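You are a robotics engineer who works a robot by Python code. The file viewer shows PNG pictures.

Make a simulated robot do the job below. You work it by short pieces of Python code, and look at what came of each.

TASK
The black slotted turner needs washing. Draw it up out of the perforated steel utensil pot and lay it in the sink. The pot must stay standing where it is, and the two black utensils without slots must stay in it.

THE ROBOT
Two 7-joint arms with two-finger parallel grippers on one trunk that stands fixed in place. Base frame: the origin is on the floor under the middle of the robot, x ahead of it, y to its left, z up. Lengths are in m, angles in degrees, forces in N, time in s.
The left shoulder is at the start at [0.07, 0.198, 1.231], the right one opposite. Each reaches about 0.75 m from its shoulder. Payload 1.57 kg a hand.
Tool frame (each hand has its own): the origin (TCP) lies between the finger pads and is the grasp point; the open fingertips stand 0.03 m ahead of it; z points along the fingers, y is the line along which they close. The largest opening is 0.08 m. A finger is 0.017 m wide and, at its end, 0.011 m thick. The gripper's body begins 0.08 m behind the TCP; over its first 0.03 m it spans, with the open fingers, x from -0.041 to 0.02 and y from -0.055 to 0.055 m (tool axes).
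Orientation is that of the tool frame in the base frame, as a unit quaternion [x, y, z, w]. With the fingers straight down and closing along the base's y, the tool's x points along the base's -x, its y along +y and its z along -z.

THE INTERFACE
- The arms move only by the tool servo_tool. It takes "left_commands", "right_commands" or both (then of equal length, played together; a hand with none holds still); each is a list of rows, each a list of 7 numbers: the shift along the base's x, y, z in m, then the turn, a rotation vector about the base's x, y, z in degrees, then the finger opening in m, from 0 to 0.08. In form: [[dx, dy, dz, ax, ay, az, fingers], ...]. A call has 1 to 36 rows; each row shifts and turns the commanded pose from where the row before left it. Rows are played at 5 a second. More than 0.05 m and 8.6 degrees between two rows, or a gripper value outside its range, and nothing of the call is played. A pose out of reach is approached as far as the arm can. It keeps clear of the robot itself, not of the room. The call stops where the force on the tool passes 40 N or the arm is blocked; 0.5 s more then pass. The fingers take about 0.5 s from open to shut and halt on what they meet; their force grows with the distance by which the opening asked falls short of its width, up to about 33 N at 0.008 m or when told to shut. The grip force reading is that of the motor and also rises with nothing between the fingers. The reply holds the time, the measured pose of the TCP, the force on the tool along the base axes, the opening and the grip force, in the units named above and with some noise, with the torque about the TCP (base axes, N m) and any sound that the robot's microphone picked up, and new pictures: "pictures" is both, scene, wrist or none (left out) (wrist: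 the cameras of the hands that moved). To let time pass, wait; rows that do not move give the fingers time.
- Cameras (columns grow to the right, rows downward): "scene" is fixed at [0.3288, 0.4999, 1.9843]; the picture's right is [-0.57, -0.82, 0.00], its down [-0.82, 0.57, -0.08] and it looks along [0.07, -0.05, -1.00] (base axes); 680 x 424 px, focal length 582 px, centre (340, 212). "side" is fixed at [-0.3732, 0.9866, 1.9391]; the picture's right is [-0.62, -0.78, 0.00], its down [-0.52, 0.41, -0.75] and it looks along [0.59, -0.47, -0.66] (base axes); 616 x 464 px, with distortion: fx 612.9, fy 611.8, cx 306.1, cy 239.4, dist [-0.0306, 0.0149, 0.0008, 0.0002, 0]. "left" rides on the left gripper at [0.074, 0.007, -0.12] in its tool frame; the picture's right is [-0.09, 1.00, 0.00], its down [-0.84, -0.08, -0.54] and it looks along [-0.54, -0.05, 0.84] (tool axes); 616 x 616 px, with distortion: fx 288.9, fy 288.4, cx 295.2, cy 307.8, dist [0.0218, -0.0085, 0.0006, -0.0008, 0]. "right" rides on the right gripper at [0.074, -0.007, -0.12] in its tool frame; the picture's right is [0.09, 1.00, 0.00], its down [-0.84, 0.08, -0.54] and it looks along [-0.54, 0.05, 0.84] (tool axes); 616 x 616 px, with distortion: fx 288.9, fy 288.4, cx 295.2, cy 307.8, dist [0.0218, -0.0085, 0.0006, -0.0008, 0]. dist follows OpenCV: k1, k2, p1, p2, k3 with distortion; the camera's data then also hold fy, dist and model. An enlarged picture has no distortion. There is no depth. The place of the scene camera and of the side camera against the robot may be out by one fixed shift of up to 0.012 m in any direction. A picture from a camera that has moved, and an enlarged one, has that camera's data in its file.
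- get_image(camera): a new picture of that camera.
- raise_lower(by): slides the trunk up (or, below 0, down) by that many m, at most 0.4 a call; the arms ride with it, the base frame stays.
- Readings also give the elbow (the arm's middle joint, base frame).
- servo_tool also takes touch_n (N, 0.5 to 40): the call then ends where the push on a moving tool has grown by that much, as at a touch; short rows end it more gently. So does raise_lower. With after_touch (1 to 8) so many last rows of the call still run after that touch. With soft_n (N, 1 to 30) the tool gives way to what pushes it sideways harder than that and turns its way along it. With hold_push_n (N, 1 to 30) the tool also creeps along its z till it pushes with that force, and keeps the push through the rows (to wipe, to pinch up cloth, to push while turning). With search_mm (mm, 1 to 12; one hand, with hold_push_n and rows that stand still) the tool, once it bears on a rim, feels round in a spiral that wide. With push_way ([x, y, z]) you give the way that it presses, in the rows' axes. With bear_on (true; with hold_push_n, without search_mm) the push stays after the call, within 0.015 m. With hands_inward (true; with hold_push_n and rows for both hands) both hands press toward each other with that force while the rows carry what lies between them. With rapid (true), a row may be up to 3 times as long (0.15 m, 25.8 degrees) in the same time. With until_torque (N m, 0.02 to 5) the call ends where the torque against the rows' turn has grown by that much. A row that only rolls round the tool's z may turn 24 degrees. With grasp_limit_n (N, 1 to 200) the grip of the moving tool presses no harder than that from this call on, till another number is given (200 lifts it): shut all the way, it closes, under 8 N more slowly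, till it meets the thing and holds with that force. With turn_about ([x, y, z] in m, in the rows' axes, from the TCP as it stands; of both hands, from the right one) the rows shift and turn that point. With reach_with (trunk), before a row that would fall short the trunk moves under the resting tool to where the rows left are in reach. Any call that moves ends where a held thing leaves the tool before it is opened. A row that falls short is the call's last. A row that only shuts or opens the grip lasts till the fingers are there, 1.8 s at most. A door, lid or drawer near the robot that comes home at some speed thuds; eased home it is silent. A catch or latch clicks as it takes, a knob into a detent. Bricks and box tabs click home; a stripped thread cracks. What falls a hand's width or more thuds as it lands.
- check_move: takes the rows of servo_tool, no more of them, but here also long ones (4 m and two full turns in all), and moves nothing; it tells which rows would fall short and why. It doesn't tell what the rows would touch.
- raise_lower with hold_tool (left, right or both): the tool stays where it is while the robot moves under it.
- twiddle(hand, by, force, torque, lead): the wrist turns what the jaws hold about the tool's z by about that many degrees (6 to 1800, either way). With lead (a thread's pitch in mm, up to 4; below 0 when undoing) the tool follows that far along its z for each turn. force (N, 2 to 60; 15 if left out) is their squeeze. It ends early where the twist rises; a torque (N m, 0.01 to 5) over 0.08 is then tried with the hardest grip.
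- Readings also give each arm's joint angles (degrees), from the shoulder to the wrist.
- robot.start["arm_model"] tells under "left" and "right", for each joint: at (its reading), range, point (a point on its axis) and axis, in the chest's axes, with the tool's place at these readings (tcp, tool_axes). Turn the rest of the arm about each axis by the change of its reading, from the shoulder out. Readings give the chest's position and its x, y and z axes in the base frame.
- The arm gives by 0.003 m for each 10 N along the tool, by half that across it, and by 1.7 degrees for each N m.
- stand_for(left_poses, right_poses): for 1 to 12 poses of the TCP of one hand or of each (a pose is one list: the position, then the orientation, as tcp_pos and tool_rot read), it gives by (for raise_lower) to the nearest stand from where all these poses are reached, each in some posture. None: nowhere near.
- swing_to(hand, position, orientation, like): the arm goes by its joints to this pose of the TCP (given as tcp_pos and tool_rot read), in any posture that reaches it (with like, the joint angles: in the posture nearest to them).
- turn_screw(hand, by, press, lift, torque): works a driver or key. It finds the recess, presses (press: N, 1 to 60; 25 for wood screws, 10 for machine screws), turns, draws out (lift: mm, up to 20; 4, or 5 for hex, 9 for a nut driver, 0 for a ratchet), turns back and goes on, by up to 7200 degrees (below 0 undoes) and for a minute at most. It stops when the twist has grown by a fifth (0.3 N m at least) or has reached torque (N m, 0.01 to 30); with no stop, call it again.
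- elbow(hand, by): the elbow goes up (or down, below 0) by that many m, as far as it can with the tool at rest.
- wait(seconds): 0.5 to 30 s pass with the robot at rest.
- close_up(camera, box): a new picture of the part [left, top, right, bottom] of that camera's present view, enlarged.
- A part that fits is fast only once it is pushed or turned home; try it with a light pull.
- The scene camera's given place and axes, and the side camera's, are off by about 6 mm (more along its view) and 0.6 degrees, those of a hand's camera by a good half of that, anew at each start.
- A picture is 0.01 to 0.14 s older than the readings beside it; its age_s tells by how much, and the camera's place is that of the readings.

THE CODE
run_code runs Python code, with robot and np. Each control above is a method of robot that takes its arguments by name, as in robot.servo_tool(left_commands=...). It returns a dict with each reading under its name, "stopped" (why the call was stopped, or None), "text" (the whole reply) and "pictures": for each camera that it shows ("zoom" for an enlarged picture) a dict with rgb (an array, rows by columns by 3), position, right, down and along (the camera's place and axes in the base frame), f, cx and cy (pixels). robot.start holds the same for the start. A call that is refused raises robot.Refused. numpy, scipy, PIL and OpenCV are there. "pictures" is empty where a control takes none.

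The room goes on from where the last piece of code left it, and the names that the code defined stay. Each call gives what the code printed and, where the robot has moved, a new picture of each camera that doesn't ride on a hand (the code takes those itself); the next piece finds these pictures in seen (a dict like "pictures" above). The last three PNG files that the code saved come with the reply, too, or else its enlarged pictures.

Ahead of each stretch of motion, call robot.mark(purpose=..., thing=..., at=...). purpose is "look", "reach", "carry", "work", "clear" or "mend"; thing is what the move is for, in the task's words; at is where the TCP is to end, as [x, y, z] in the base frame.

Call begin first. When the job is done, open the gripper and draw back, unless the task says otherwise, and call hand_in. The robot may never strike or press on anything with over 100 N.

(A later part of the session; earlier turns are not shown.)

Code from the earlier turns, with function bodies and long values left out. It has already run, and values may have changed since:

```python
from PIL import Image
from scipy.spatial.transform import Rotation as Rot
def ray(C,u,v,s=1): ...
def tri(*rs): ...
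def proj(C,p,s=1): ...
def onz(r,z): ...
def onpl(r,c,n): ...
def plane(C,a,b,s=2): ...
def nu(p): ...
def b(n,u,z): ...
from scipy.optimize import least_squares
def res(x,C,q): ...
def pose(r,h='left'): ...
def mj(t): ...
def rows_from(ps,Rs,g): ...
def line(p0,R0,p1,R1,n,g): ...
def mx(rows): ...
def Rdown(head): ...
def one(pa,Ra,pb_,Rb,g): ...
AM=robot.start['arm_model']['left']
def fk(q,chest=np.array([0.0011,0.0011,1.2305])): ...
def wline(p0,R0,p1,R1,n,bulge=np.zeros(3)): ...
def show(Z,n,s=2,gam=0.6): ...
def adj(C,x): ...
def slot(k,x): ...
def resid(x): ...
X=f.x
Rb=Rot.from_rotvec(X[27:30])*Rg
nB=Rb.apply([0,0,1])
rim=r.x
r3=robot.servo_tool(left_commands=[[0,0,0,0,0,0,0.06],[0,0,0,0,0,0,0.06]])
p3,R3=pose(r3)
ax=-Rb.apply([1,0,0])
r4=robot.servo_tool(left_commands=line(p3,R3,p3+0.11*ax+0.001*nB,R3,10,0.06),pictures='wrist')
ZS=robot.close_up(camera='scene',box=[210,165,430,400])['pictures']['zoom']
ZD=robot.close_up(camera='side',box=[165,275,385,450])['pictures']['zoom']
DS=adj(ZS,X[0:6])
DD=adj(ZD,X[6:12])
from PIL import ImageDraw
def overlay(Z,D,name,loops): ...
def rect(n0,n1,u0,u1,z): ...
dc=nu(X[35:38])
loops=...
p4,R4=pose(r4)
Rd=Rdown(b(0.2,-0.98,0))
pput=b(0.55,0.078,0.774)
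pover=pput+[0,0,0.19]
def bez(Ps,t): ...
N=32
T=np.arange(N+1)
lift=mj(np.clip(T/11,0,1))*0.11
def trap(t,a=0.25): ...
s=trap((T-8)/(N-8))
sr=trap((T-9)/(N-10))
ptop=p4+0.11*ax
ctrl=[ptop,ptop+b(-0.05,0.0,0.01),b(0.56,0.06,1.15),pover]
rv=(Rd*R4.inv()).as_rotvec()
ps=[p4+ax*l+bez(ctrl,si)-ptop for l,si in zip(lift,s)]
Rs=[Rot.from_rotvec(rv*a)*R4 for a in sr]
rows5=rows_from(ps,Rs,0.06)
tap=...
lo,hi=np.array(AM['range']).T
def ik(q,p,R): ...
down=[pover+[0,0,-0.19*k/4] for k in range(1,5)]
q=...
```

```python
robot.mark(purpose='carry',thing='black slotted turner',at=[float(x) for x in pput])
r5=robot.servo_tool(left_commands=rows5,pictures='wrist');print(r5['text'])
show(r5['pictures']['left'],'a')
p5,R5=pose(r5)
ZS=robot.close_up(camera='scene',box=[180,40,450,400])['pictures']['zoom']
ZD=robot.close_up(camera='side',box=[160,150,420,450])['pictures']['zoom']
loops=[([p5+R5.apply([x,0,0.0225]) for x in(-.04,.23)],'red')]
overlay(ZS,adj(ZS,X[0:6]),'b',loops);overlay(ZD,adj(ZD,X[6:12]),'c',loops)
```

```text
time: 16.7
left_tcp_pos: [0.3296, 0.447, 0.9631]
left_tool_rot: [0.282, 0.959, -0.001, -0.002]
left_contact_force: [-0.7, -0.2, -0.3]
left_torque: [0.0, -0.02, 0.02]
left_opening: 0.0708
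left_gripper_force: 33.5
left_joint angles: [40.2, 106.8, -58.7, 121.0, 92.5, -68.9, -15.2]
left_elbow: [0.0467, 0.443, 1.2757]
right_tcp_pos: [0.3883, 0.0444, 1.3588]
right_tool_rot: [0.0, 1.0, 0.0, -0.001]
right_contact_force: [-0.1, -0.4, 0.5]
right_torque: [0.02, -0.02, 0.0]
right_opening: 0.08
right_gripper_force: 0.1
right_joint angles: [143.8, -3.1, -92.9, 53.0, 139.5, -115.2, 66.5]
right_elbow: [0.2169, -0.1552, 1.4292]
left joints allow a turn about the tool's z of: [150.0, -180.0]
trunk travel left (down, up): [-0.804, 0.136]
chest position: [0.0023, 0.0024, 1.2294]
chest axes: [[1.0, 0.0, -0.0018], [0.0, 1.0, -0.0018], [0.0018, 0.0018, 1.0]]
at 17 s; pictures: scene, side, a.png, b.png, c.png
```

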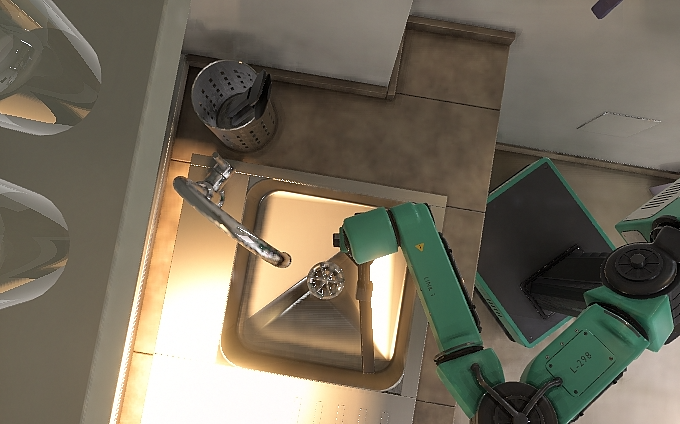

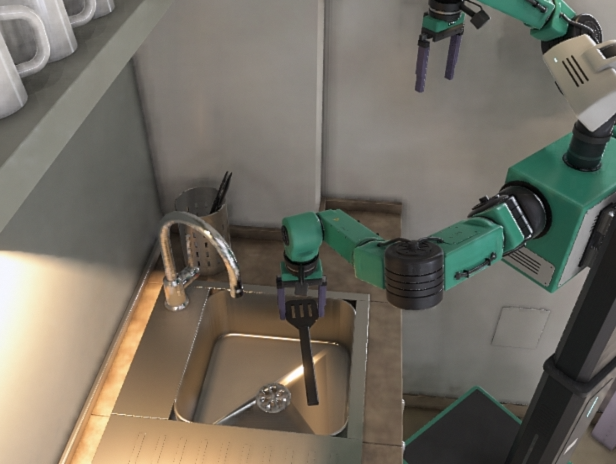

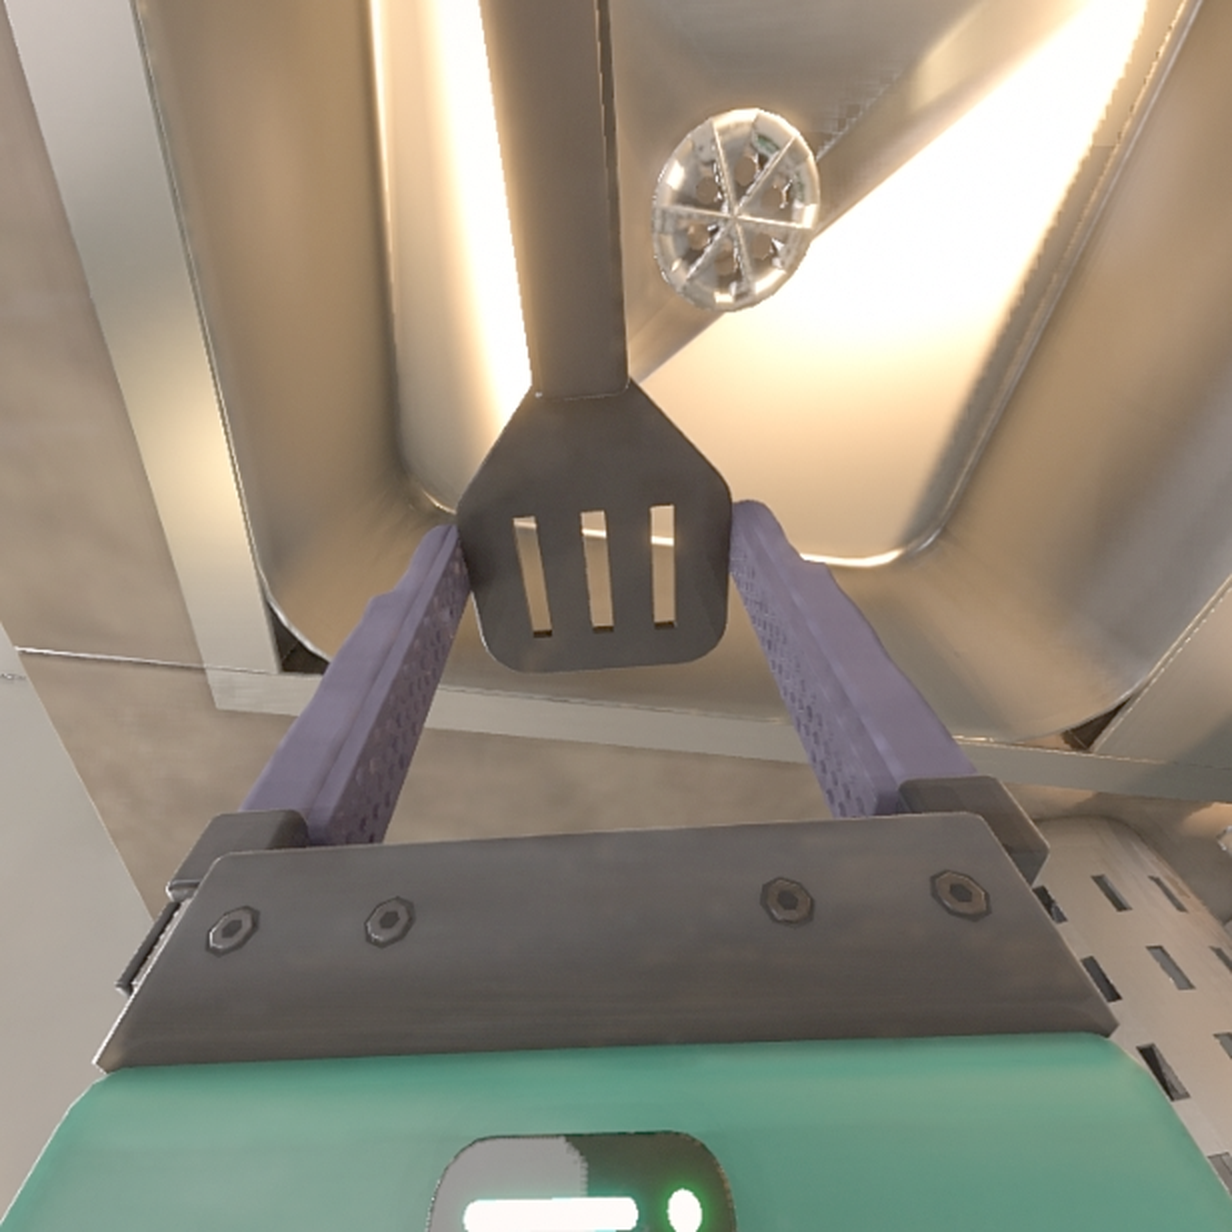

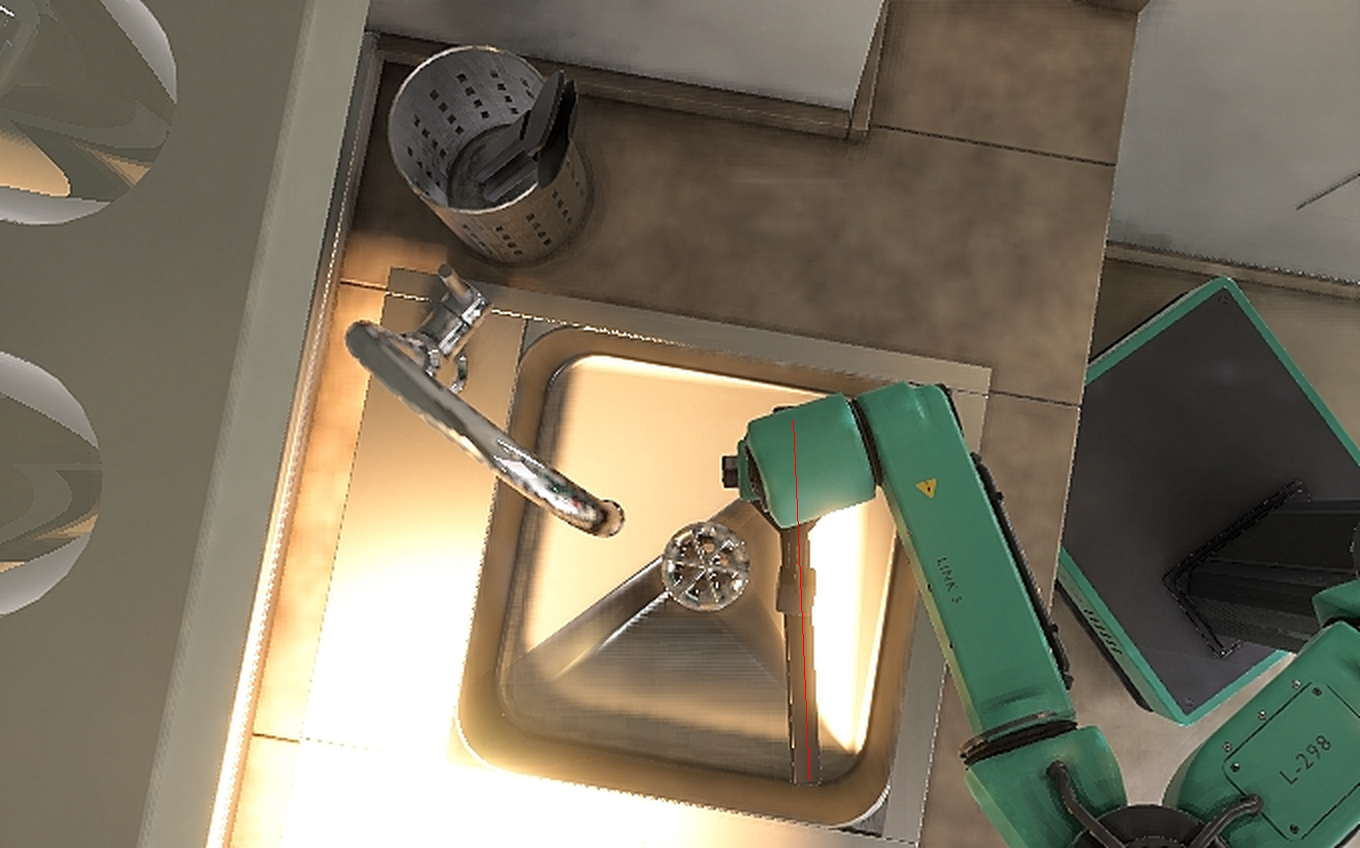

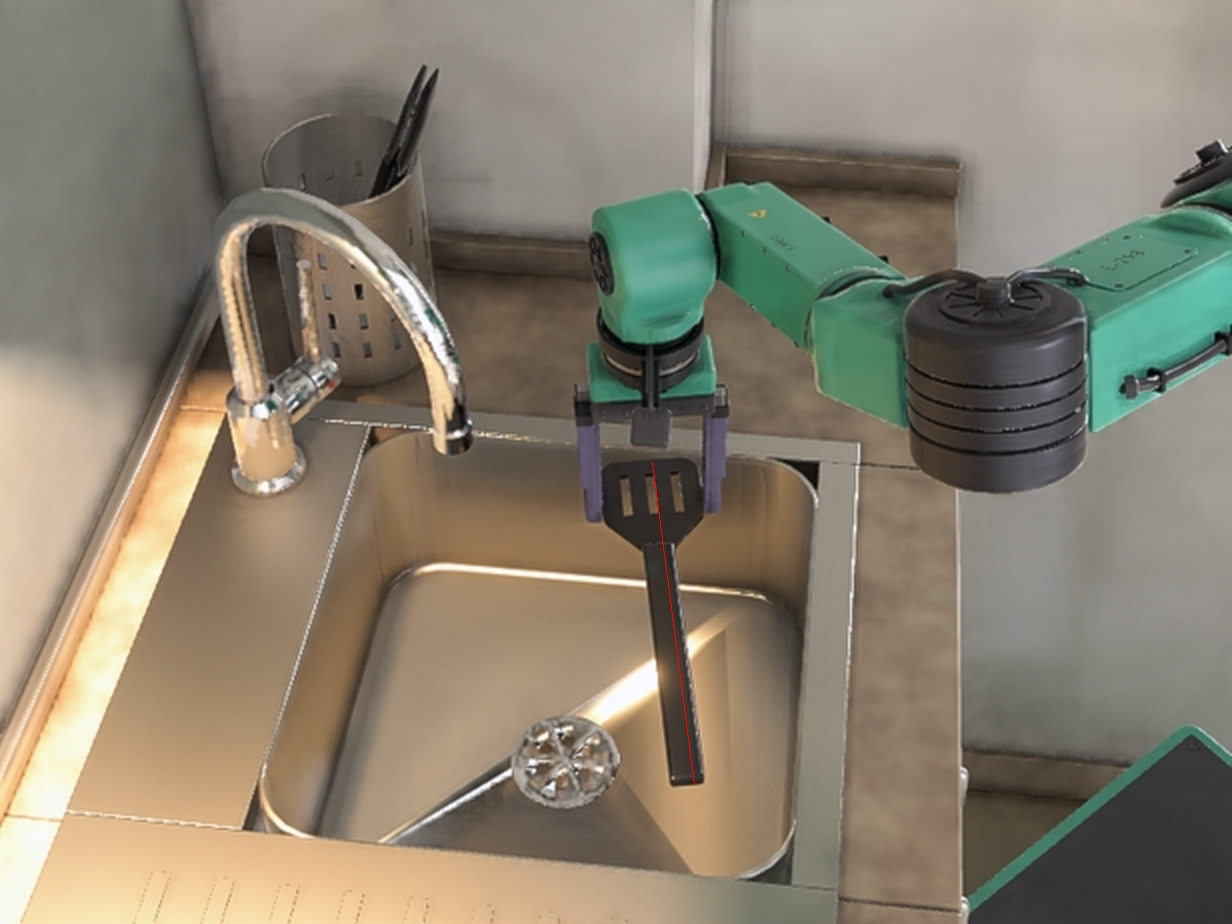

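```python
pnear=b(0.551,0.072,0.793)
robot.mark(purpose='carry',thing='black slotted turner',at=[float(x) for x in b(0.551,0.072,0.773)])
r6=robot.servo_tool(left_commands=line(p5,R5,pnear,R5,11,0.06))
print(r6['stopped'],r6['left_tcp_pos'],r6['left_contact_force'])
if not r6['stopped']:
    r7=robot.servo_tool(left_commands=[[0,0,-0.003,0,0,0,0.06]]*11,touch_n=2.0,pictures='wrist');print(r7['text'])
    show(r7['pictures']['left'],'a')
    show(robot.close_up(camera='side',box=[250,300,370,440])['pictures']['zoom'],'b')
```

```text
None [0.3347, 0.4438, 0.7937] [0.3, 1.3, -0.7]
time: 21.3
left_tcp_pos: [0.3364, 0.4431, 0.7757]
left_tool_rot: [0.282, 0.959, -0.001, -0.001]
left_contact_force: [-1.4, -0.4, 0.3]
left_torque: [-0.03, -0.03, -0.03]
left_opening: 0.0708
left_gripper_force: 32.8
left_joint angles: [26.6, 81.7, -69.7, 98.7, 72.5, -49.7, -11.0]
left_elbow: [0.1038, 0.4396, 1.1791]
right_tcp_pos: [0.3882, 0.0445, 1.3586]
right_tool_rot: [0.0, 1.0, 0.0, -0.001]
right_contact_force: [-0.7, 0.4, 0.2]
right_torque: [0.02, -0.03, 0.02]
right_opening: 0.08
right_gripper_force: 0.0
right_joint angles: [143.8, -3.2, -92.9, 52.9, 139.5, -115.2, 66.5]
right_elbow: [0.2178, -0.1561, 1.4319]
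left joints allow a turn about the tool's z of: [160.0, -180.0]
trunk travel left (down, up): [-0.803, 0.137]
chest position: [0.0022, 0.0021, 1.2294]
chest axes: [[1.0, 0.0, -0.0017], [0.0, 1.0, -0.0016], [0.0017, 0.0016, 1.0]]
stopped in row 7 (left hand): the force on the tool changed by as much as was asked; the commanded pose now lies on the row's line, as far along as the tool got
at 21 s; pictures: scene, side, a.png, b.png
```

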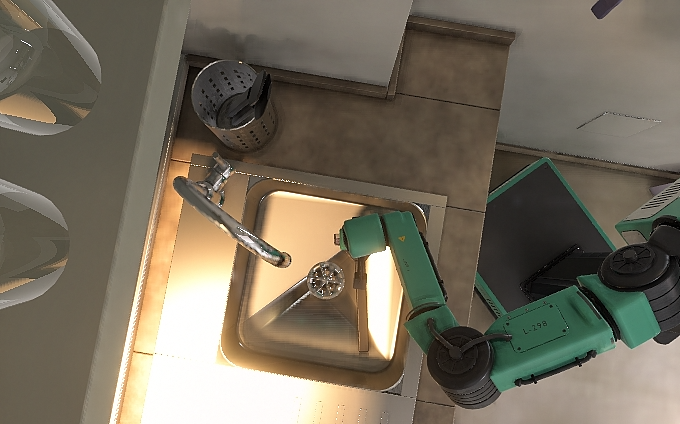

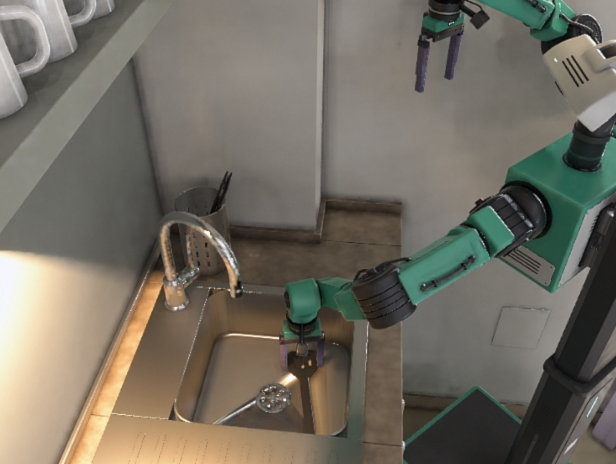

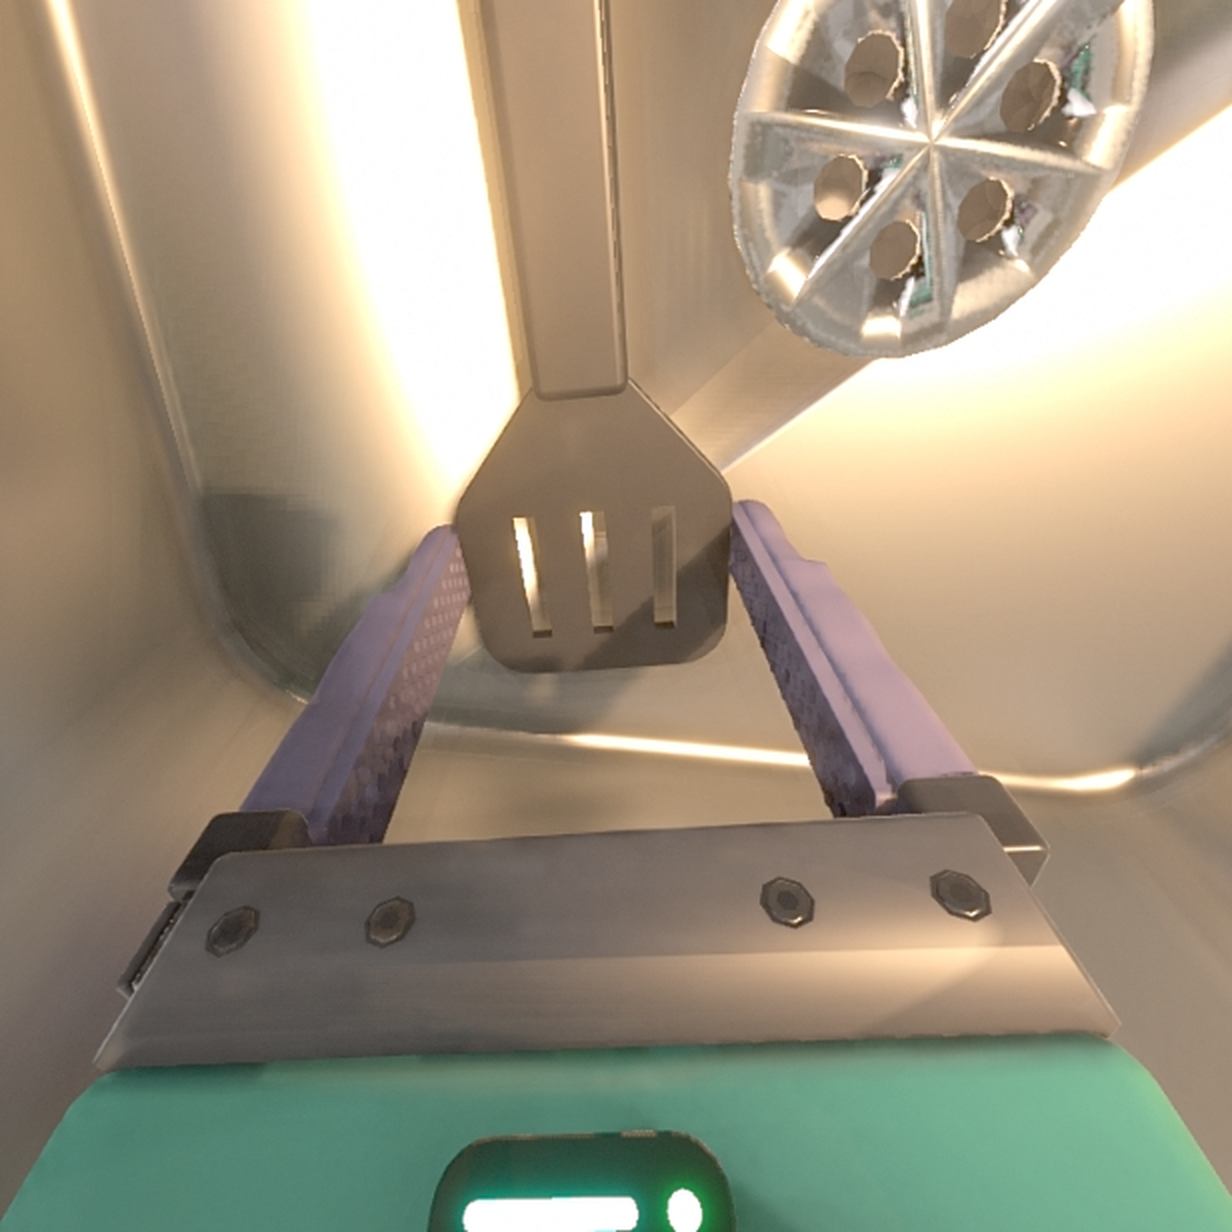

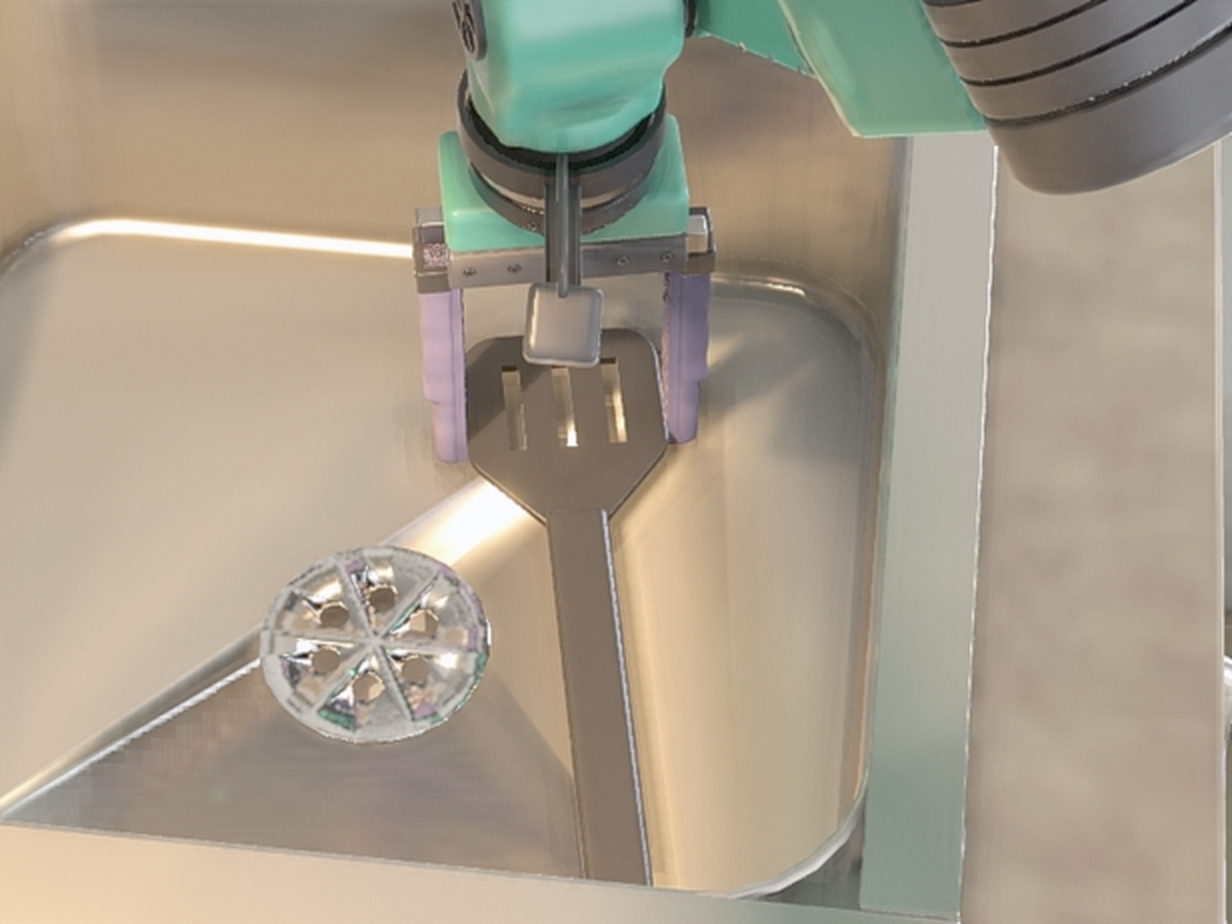

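```python
p7,R7=pose(r7);pend=p7+[0,0,0.26]
rows8=[[0,0,0,0,0,0,0.08],[0,0,0,0,0,0,0.08]]+line(p7,R7,pend,R7,12,0.08)
print(robot.check_move(left_commands=rows8)['text'])
robot.mark(purpose='clear',thing='black slotted turner',at=[float(x) for x in pend])
r8=robot.servo_tool(left_commands=rows8,pictures='wrist');print(r8['text'])
show(r8['pictures']['left'],'a')
show(robot.close_up(camera='side',box=[160,150,420,450])['pictures']['zoom'],'b')
Zp=robot.close_up(camera='scene',box=[170,40,310,170])['pictures']['zoom']
overlay(Zp,adj(Zp,X[0:6]),'c',[([rim[:3]+rim[3]*np.array([np.cos(t),np.sin(t),0]) for t in np.linspace(0,2*np.pi,50)],'red')])
```

```text
every row is in reach
time: 24.6
left_tcp_pos: [0.3349, 0.4426, 1.0358]
left_tool_rot: [0.282, 0.959, -0.001, -0.001]
left_contact_force: [-0.5, 0.1, -0.2]
left_torque: [0.0, 0.06, -0.01]
left_opening: 0.0802
left_gripper_force: 0.1
left_joint angles: [42.6, 109.9, -47.0, 121.6, 101.1, -80.4, -16.3]
left_elbow: [0.0397, 0.4402, 1.2892]
right_tcp_pos: [0.3882, 0.0444, 1.3587]
right_tool_rot: [0.0, 1.0, 0.0, -0.001]
right_contact_force: [0.8, 0.1, -0.1]
right_torque: [-0.01, 0.01, -0.01]
right_opening: 0.08
right_gripper_force: 0.1
right_joint angles: [143.8, -3.2, -92.9, 53.0, 139.5, -115.2, 66.4]
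right_elbow: [0.2178, -0.1561, 1.4319]
left joints allow a turn about the tool's z of: [150.0, -190.0]
trunk travel left (down, up): [-0.803, 0.137]
chest position: [0.0022, 0.0022, 1.2294]
chest axes: [[1.0, 0.0, -0.0017], [0.0, 1.0, -0.0016], [0.0017, 0.0016, 1.0]]
at 25 s; pictures: scene, side, a.png, b.png, c.png
```

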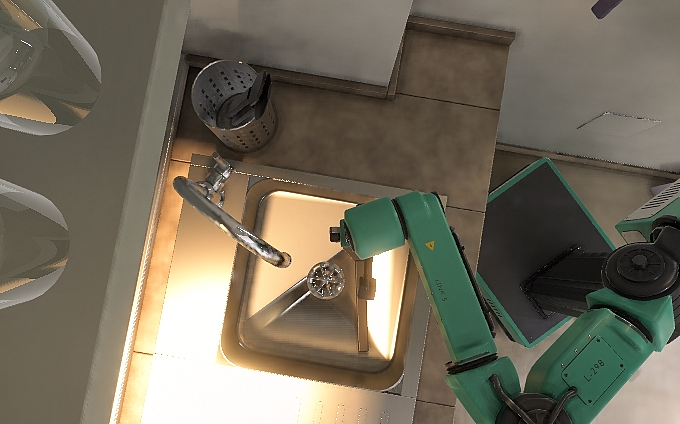

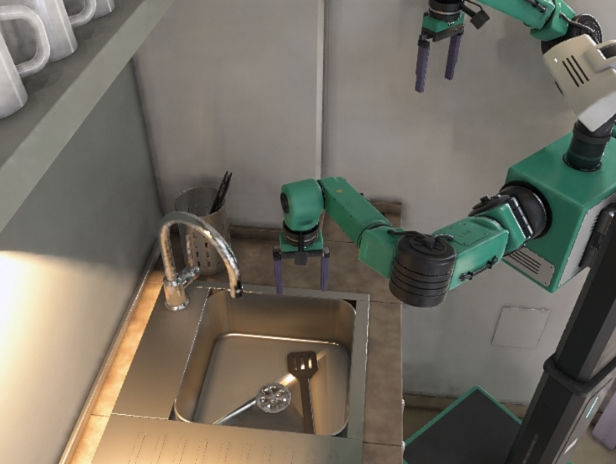

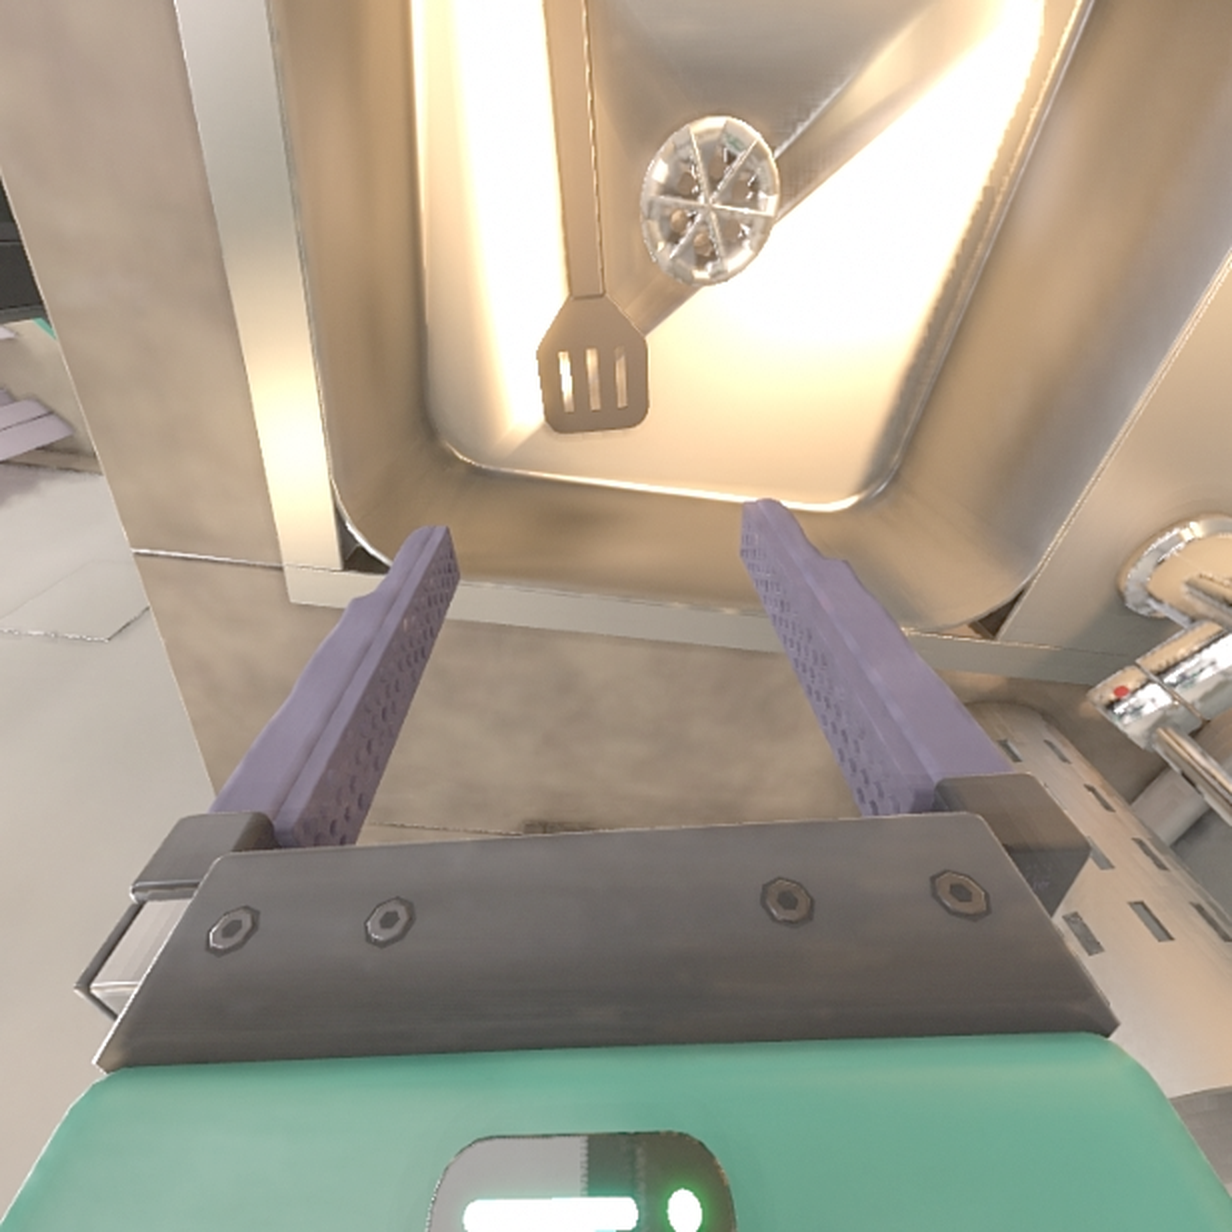

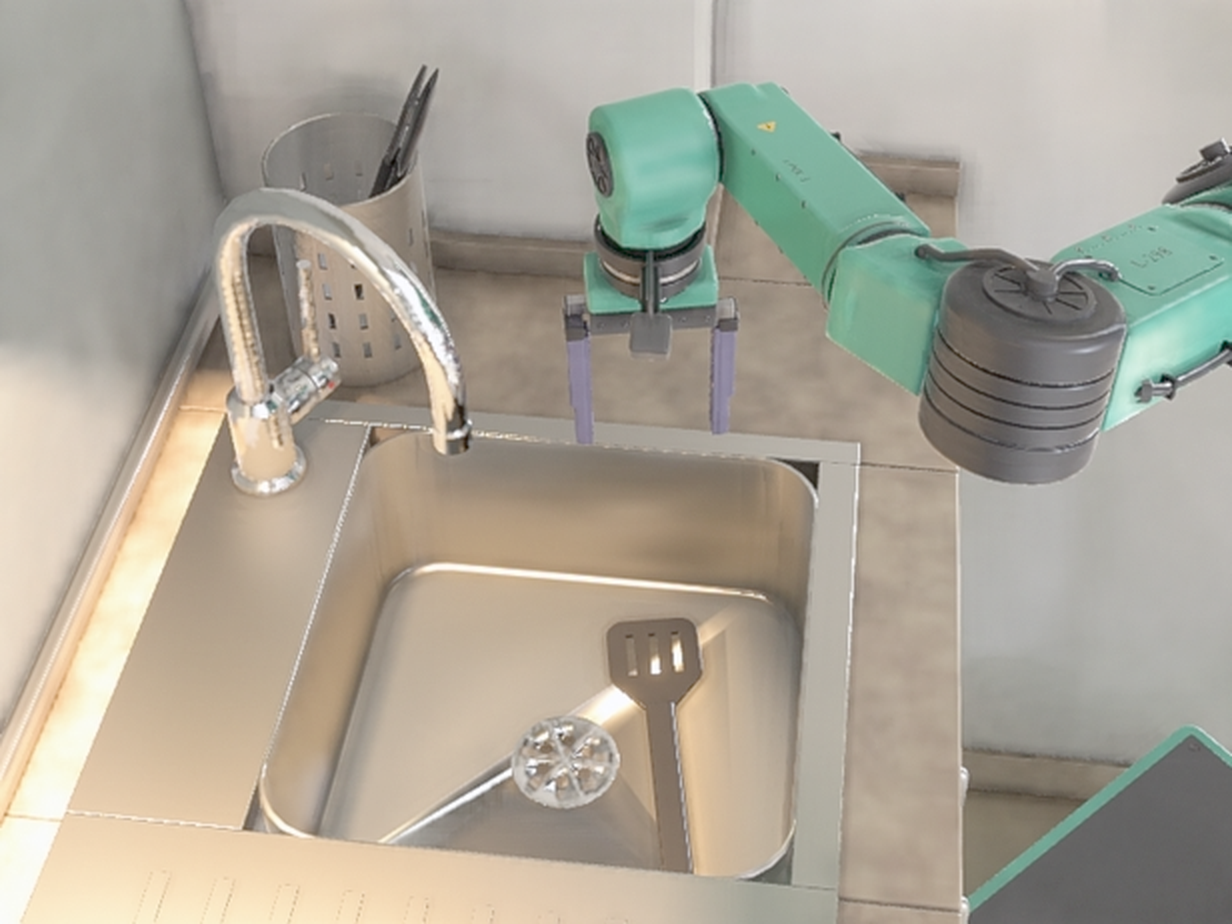

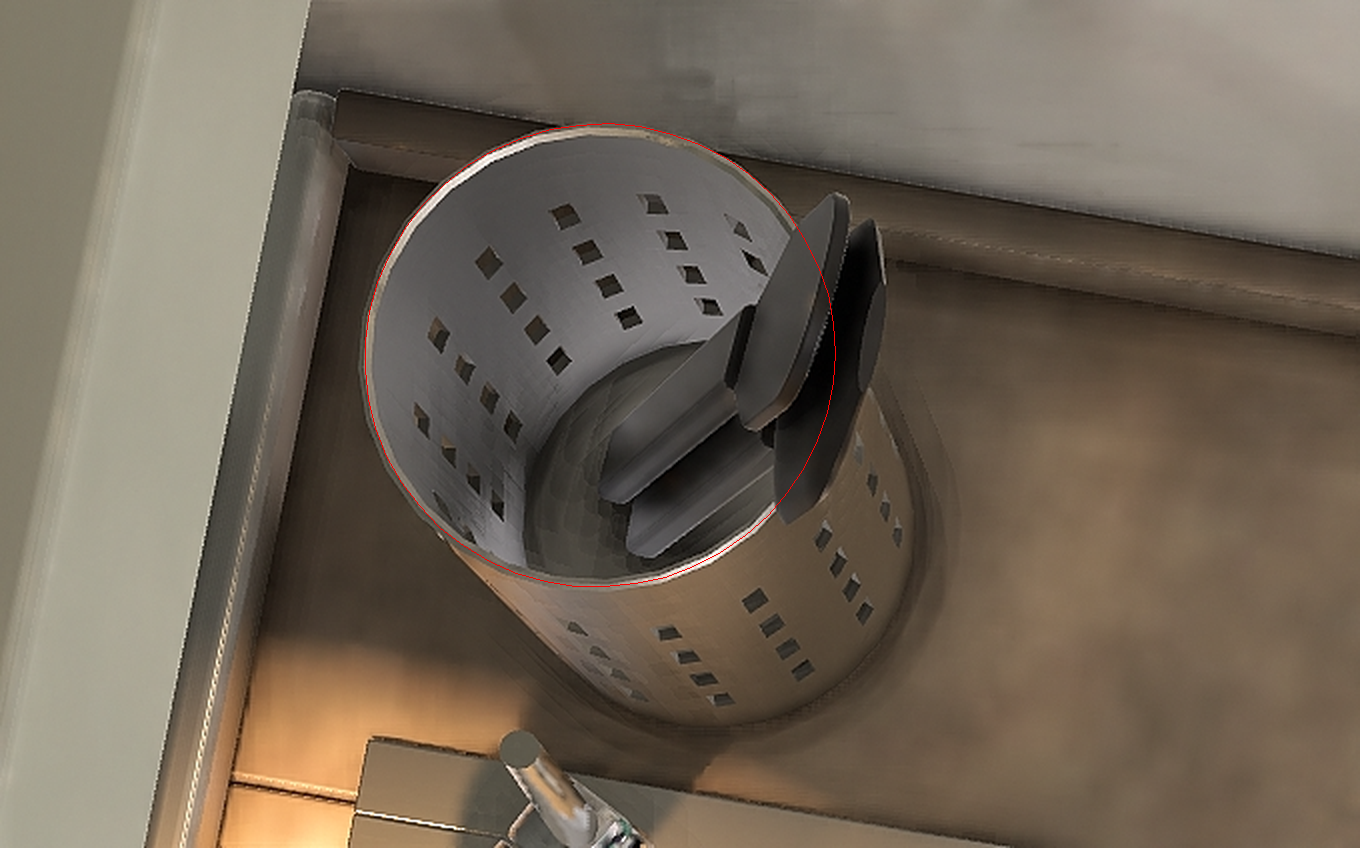

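Request:
hand_in()

```text
Handed in.
```

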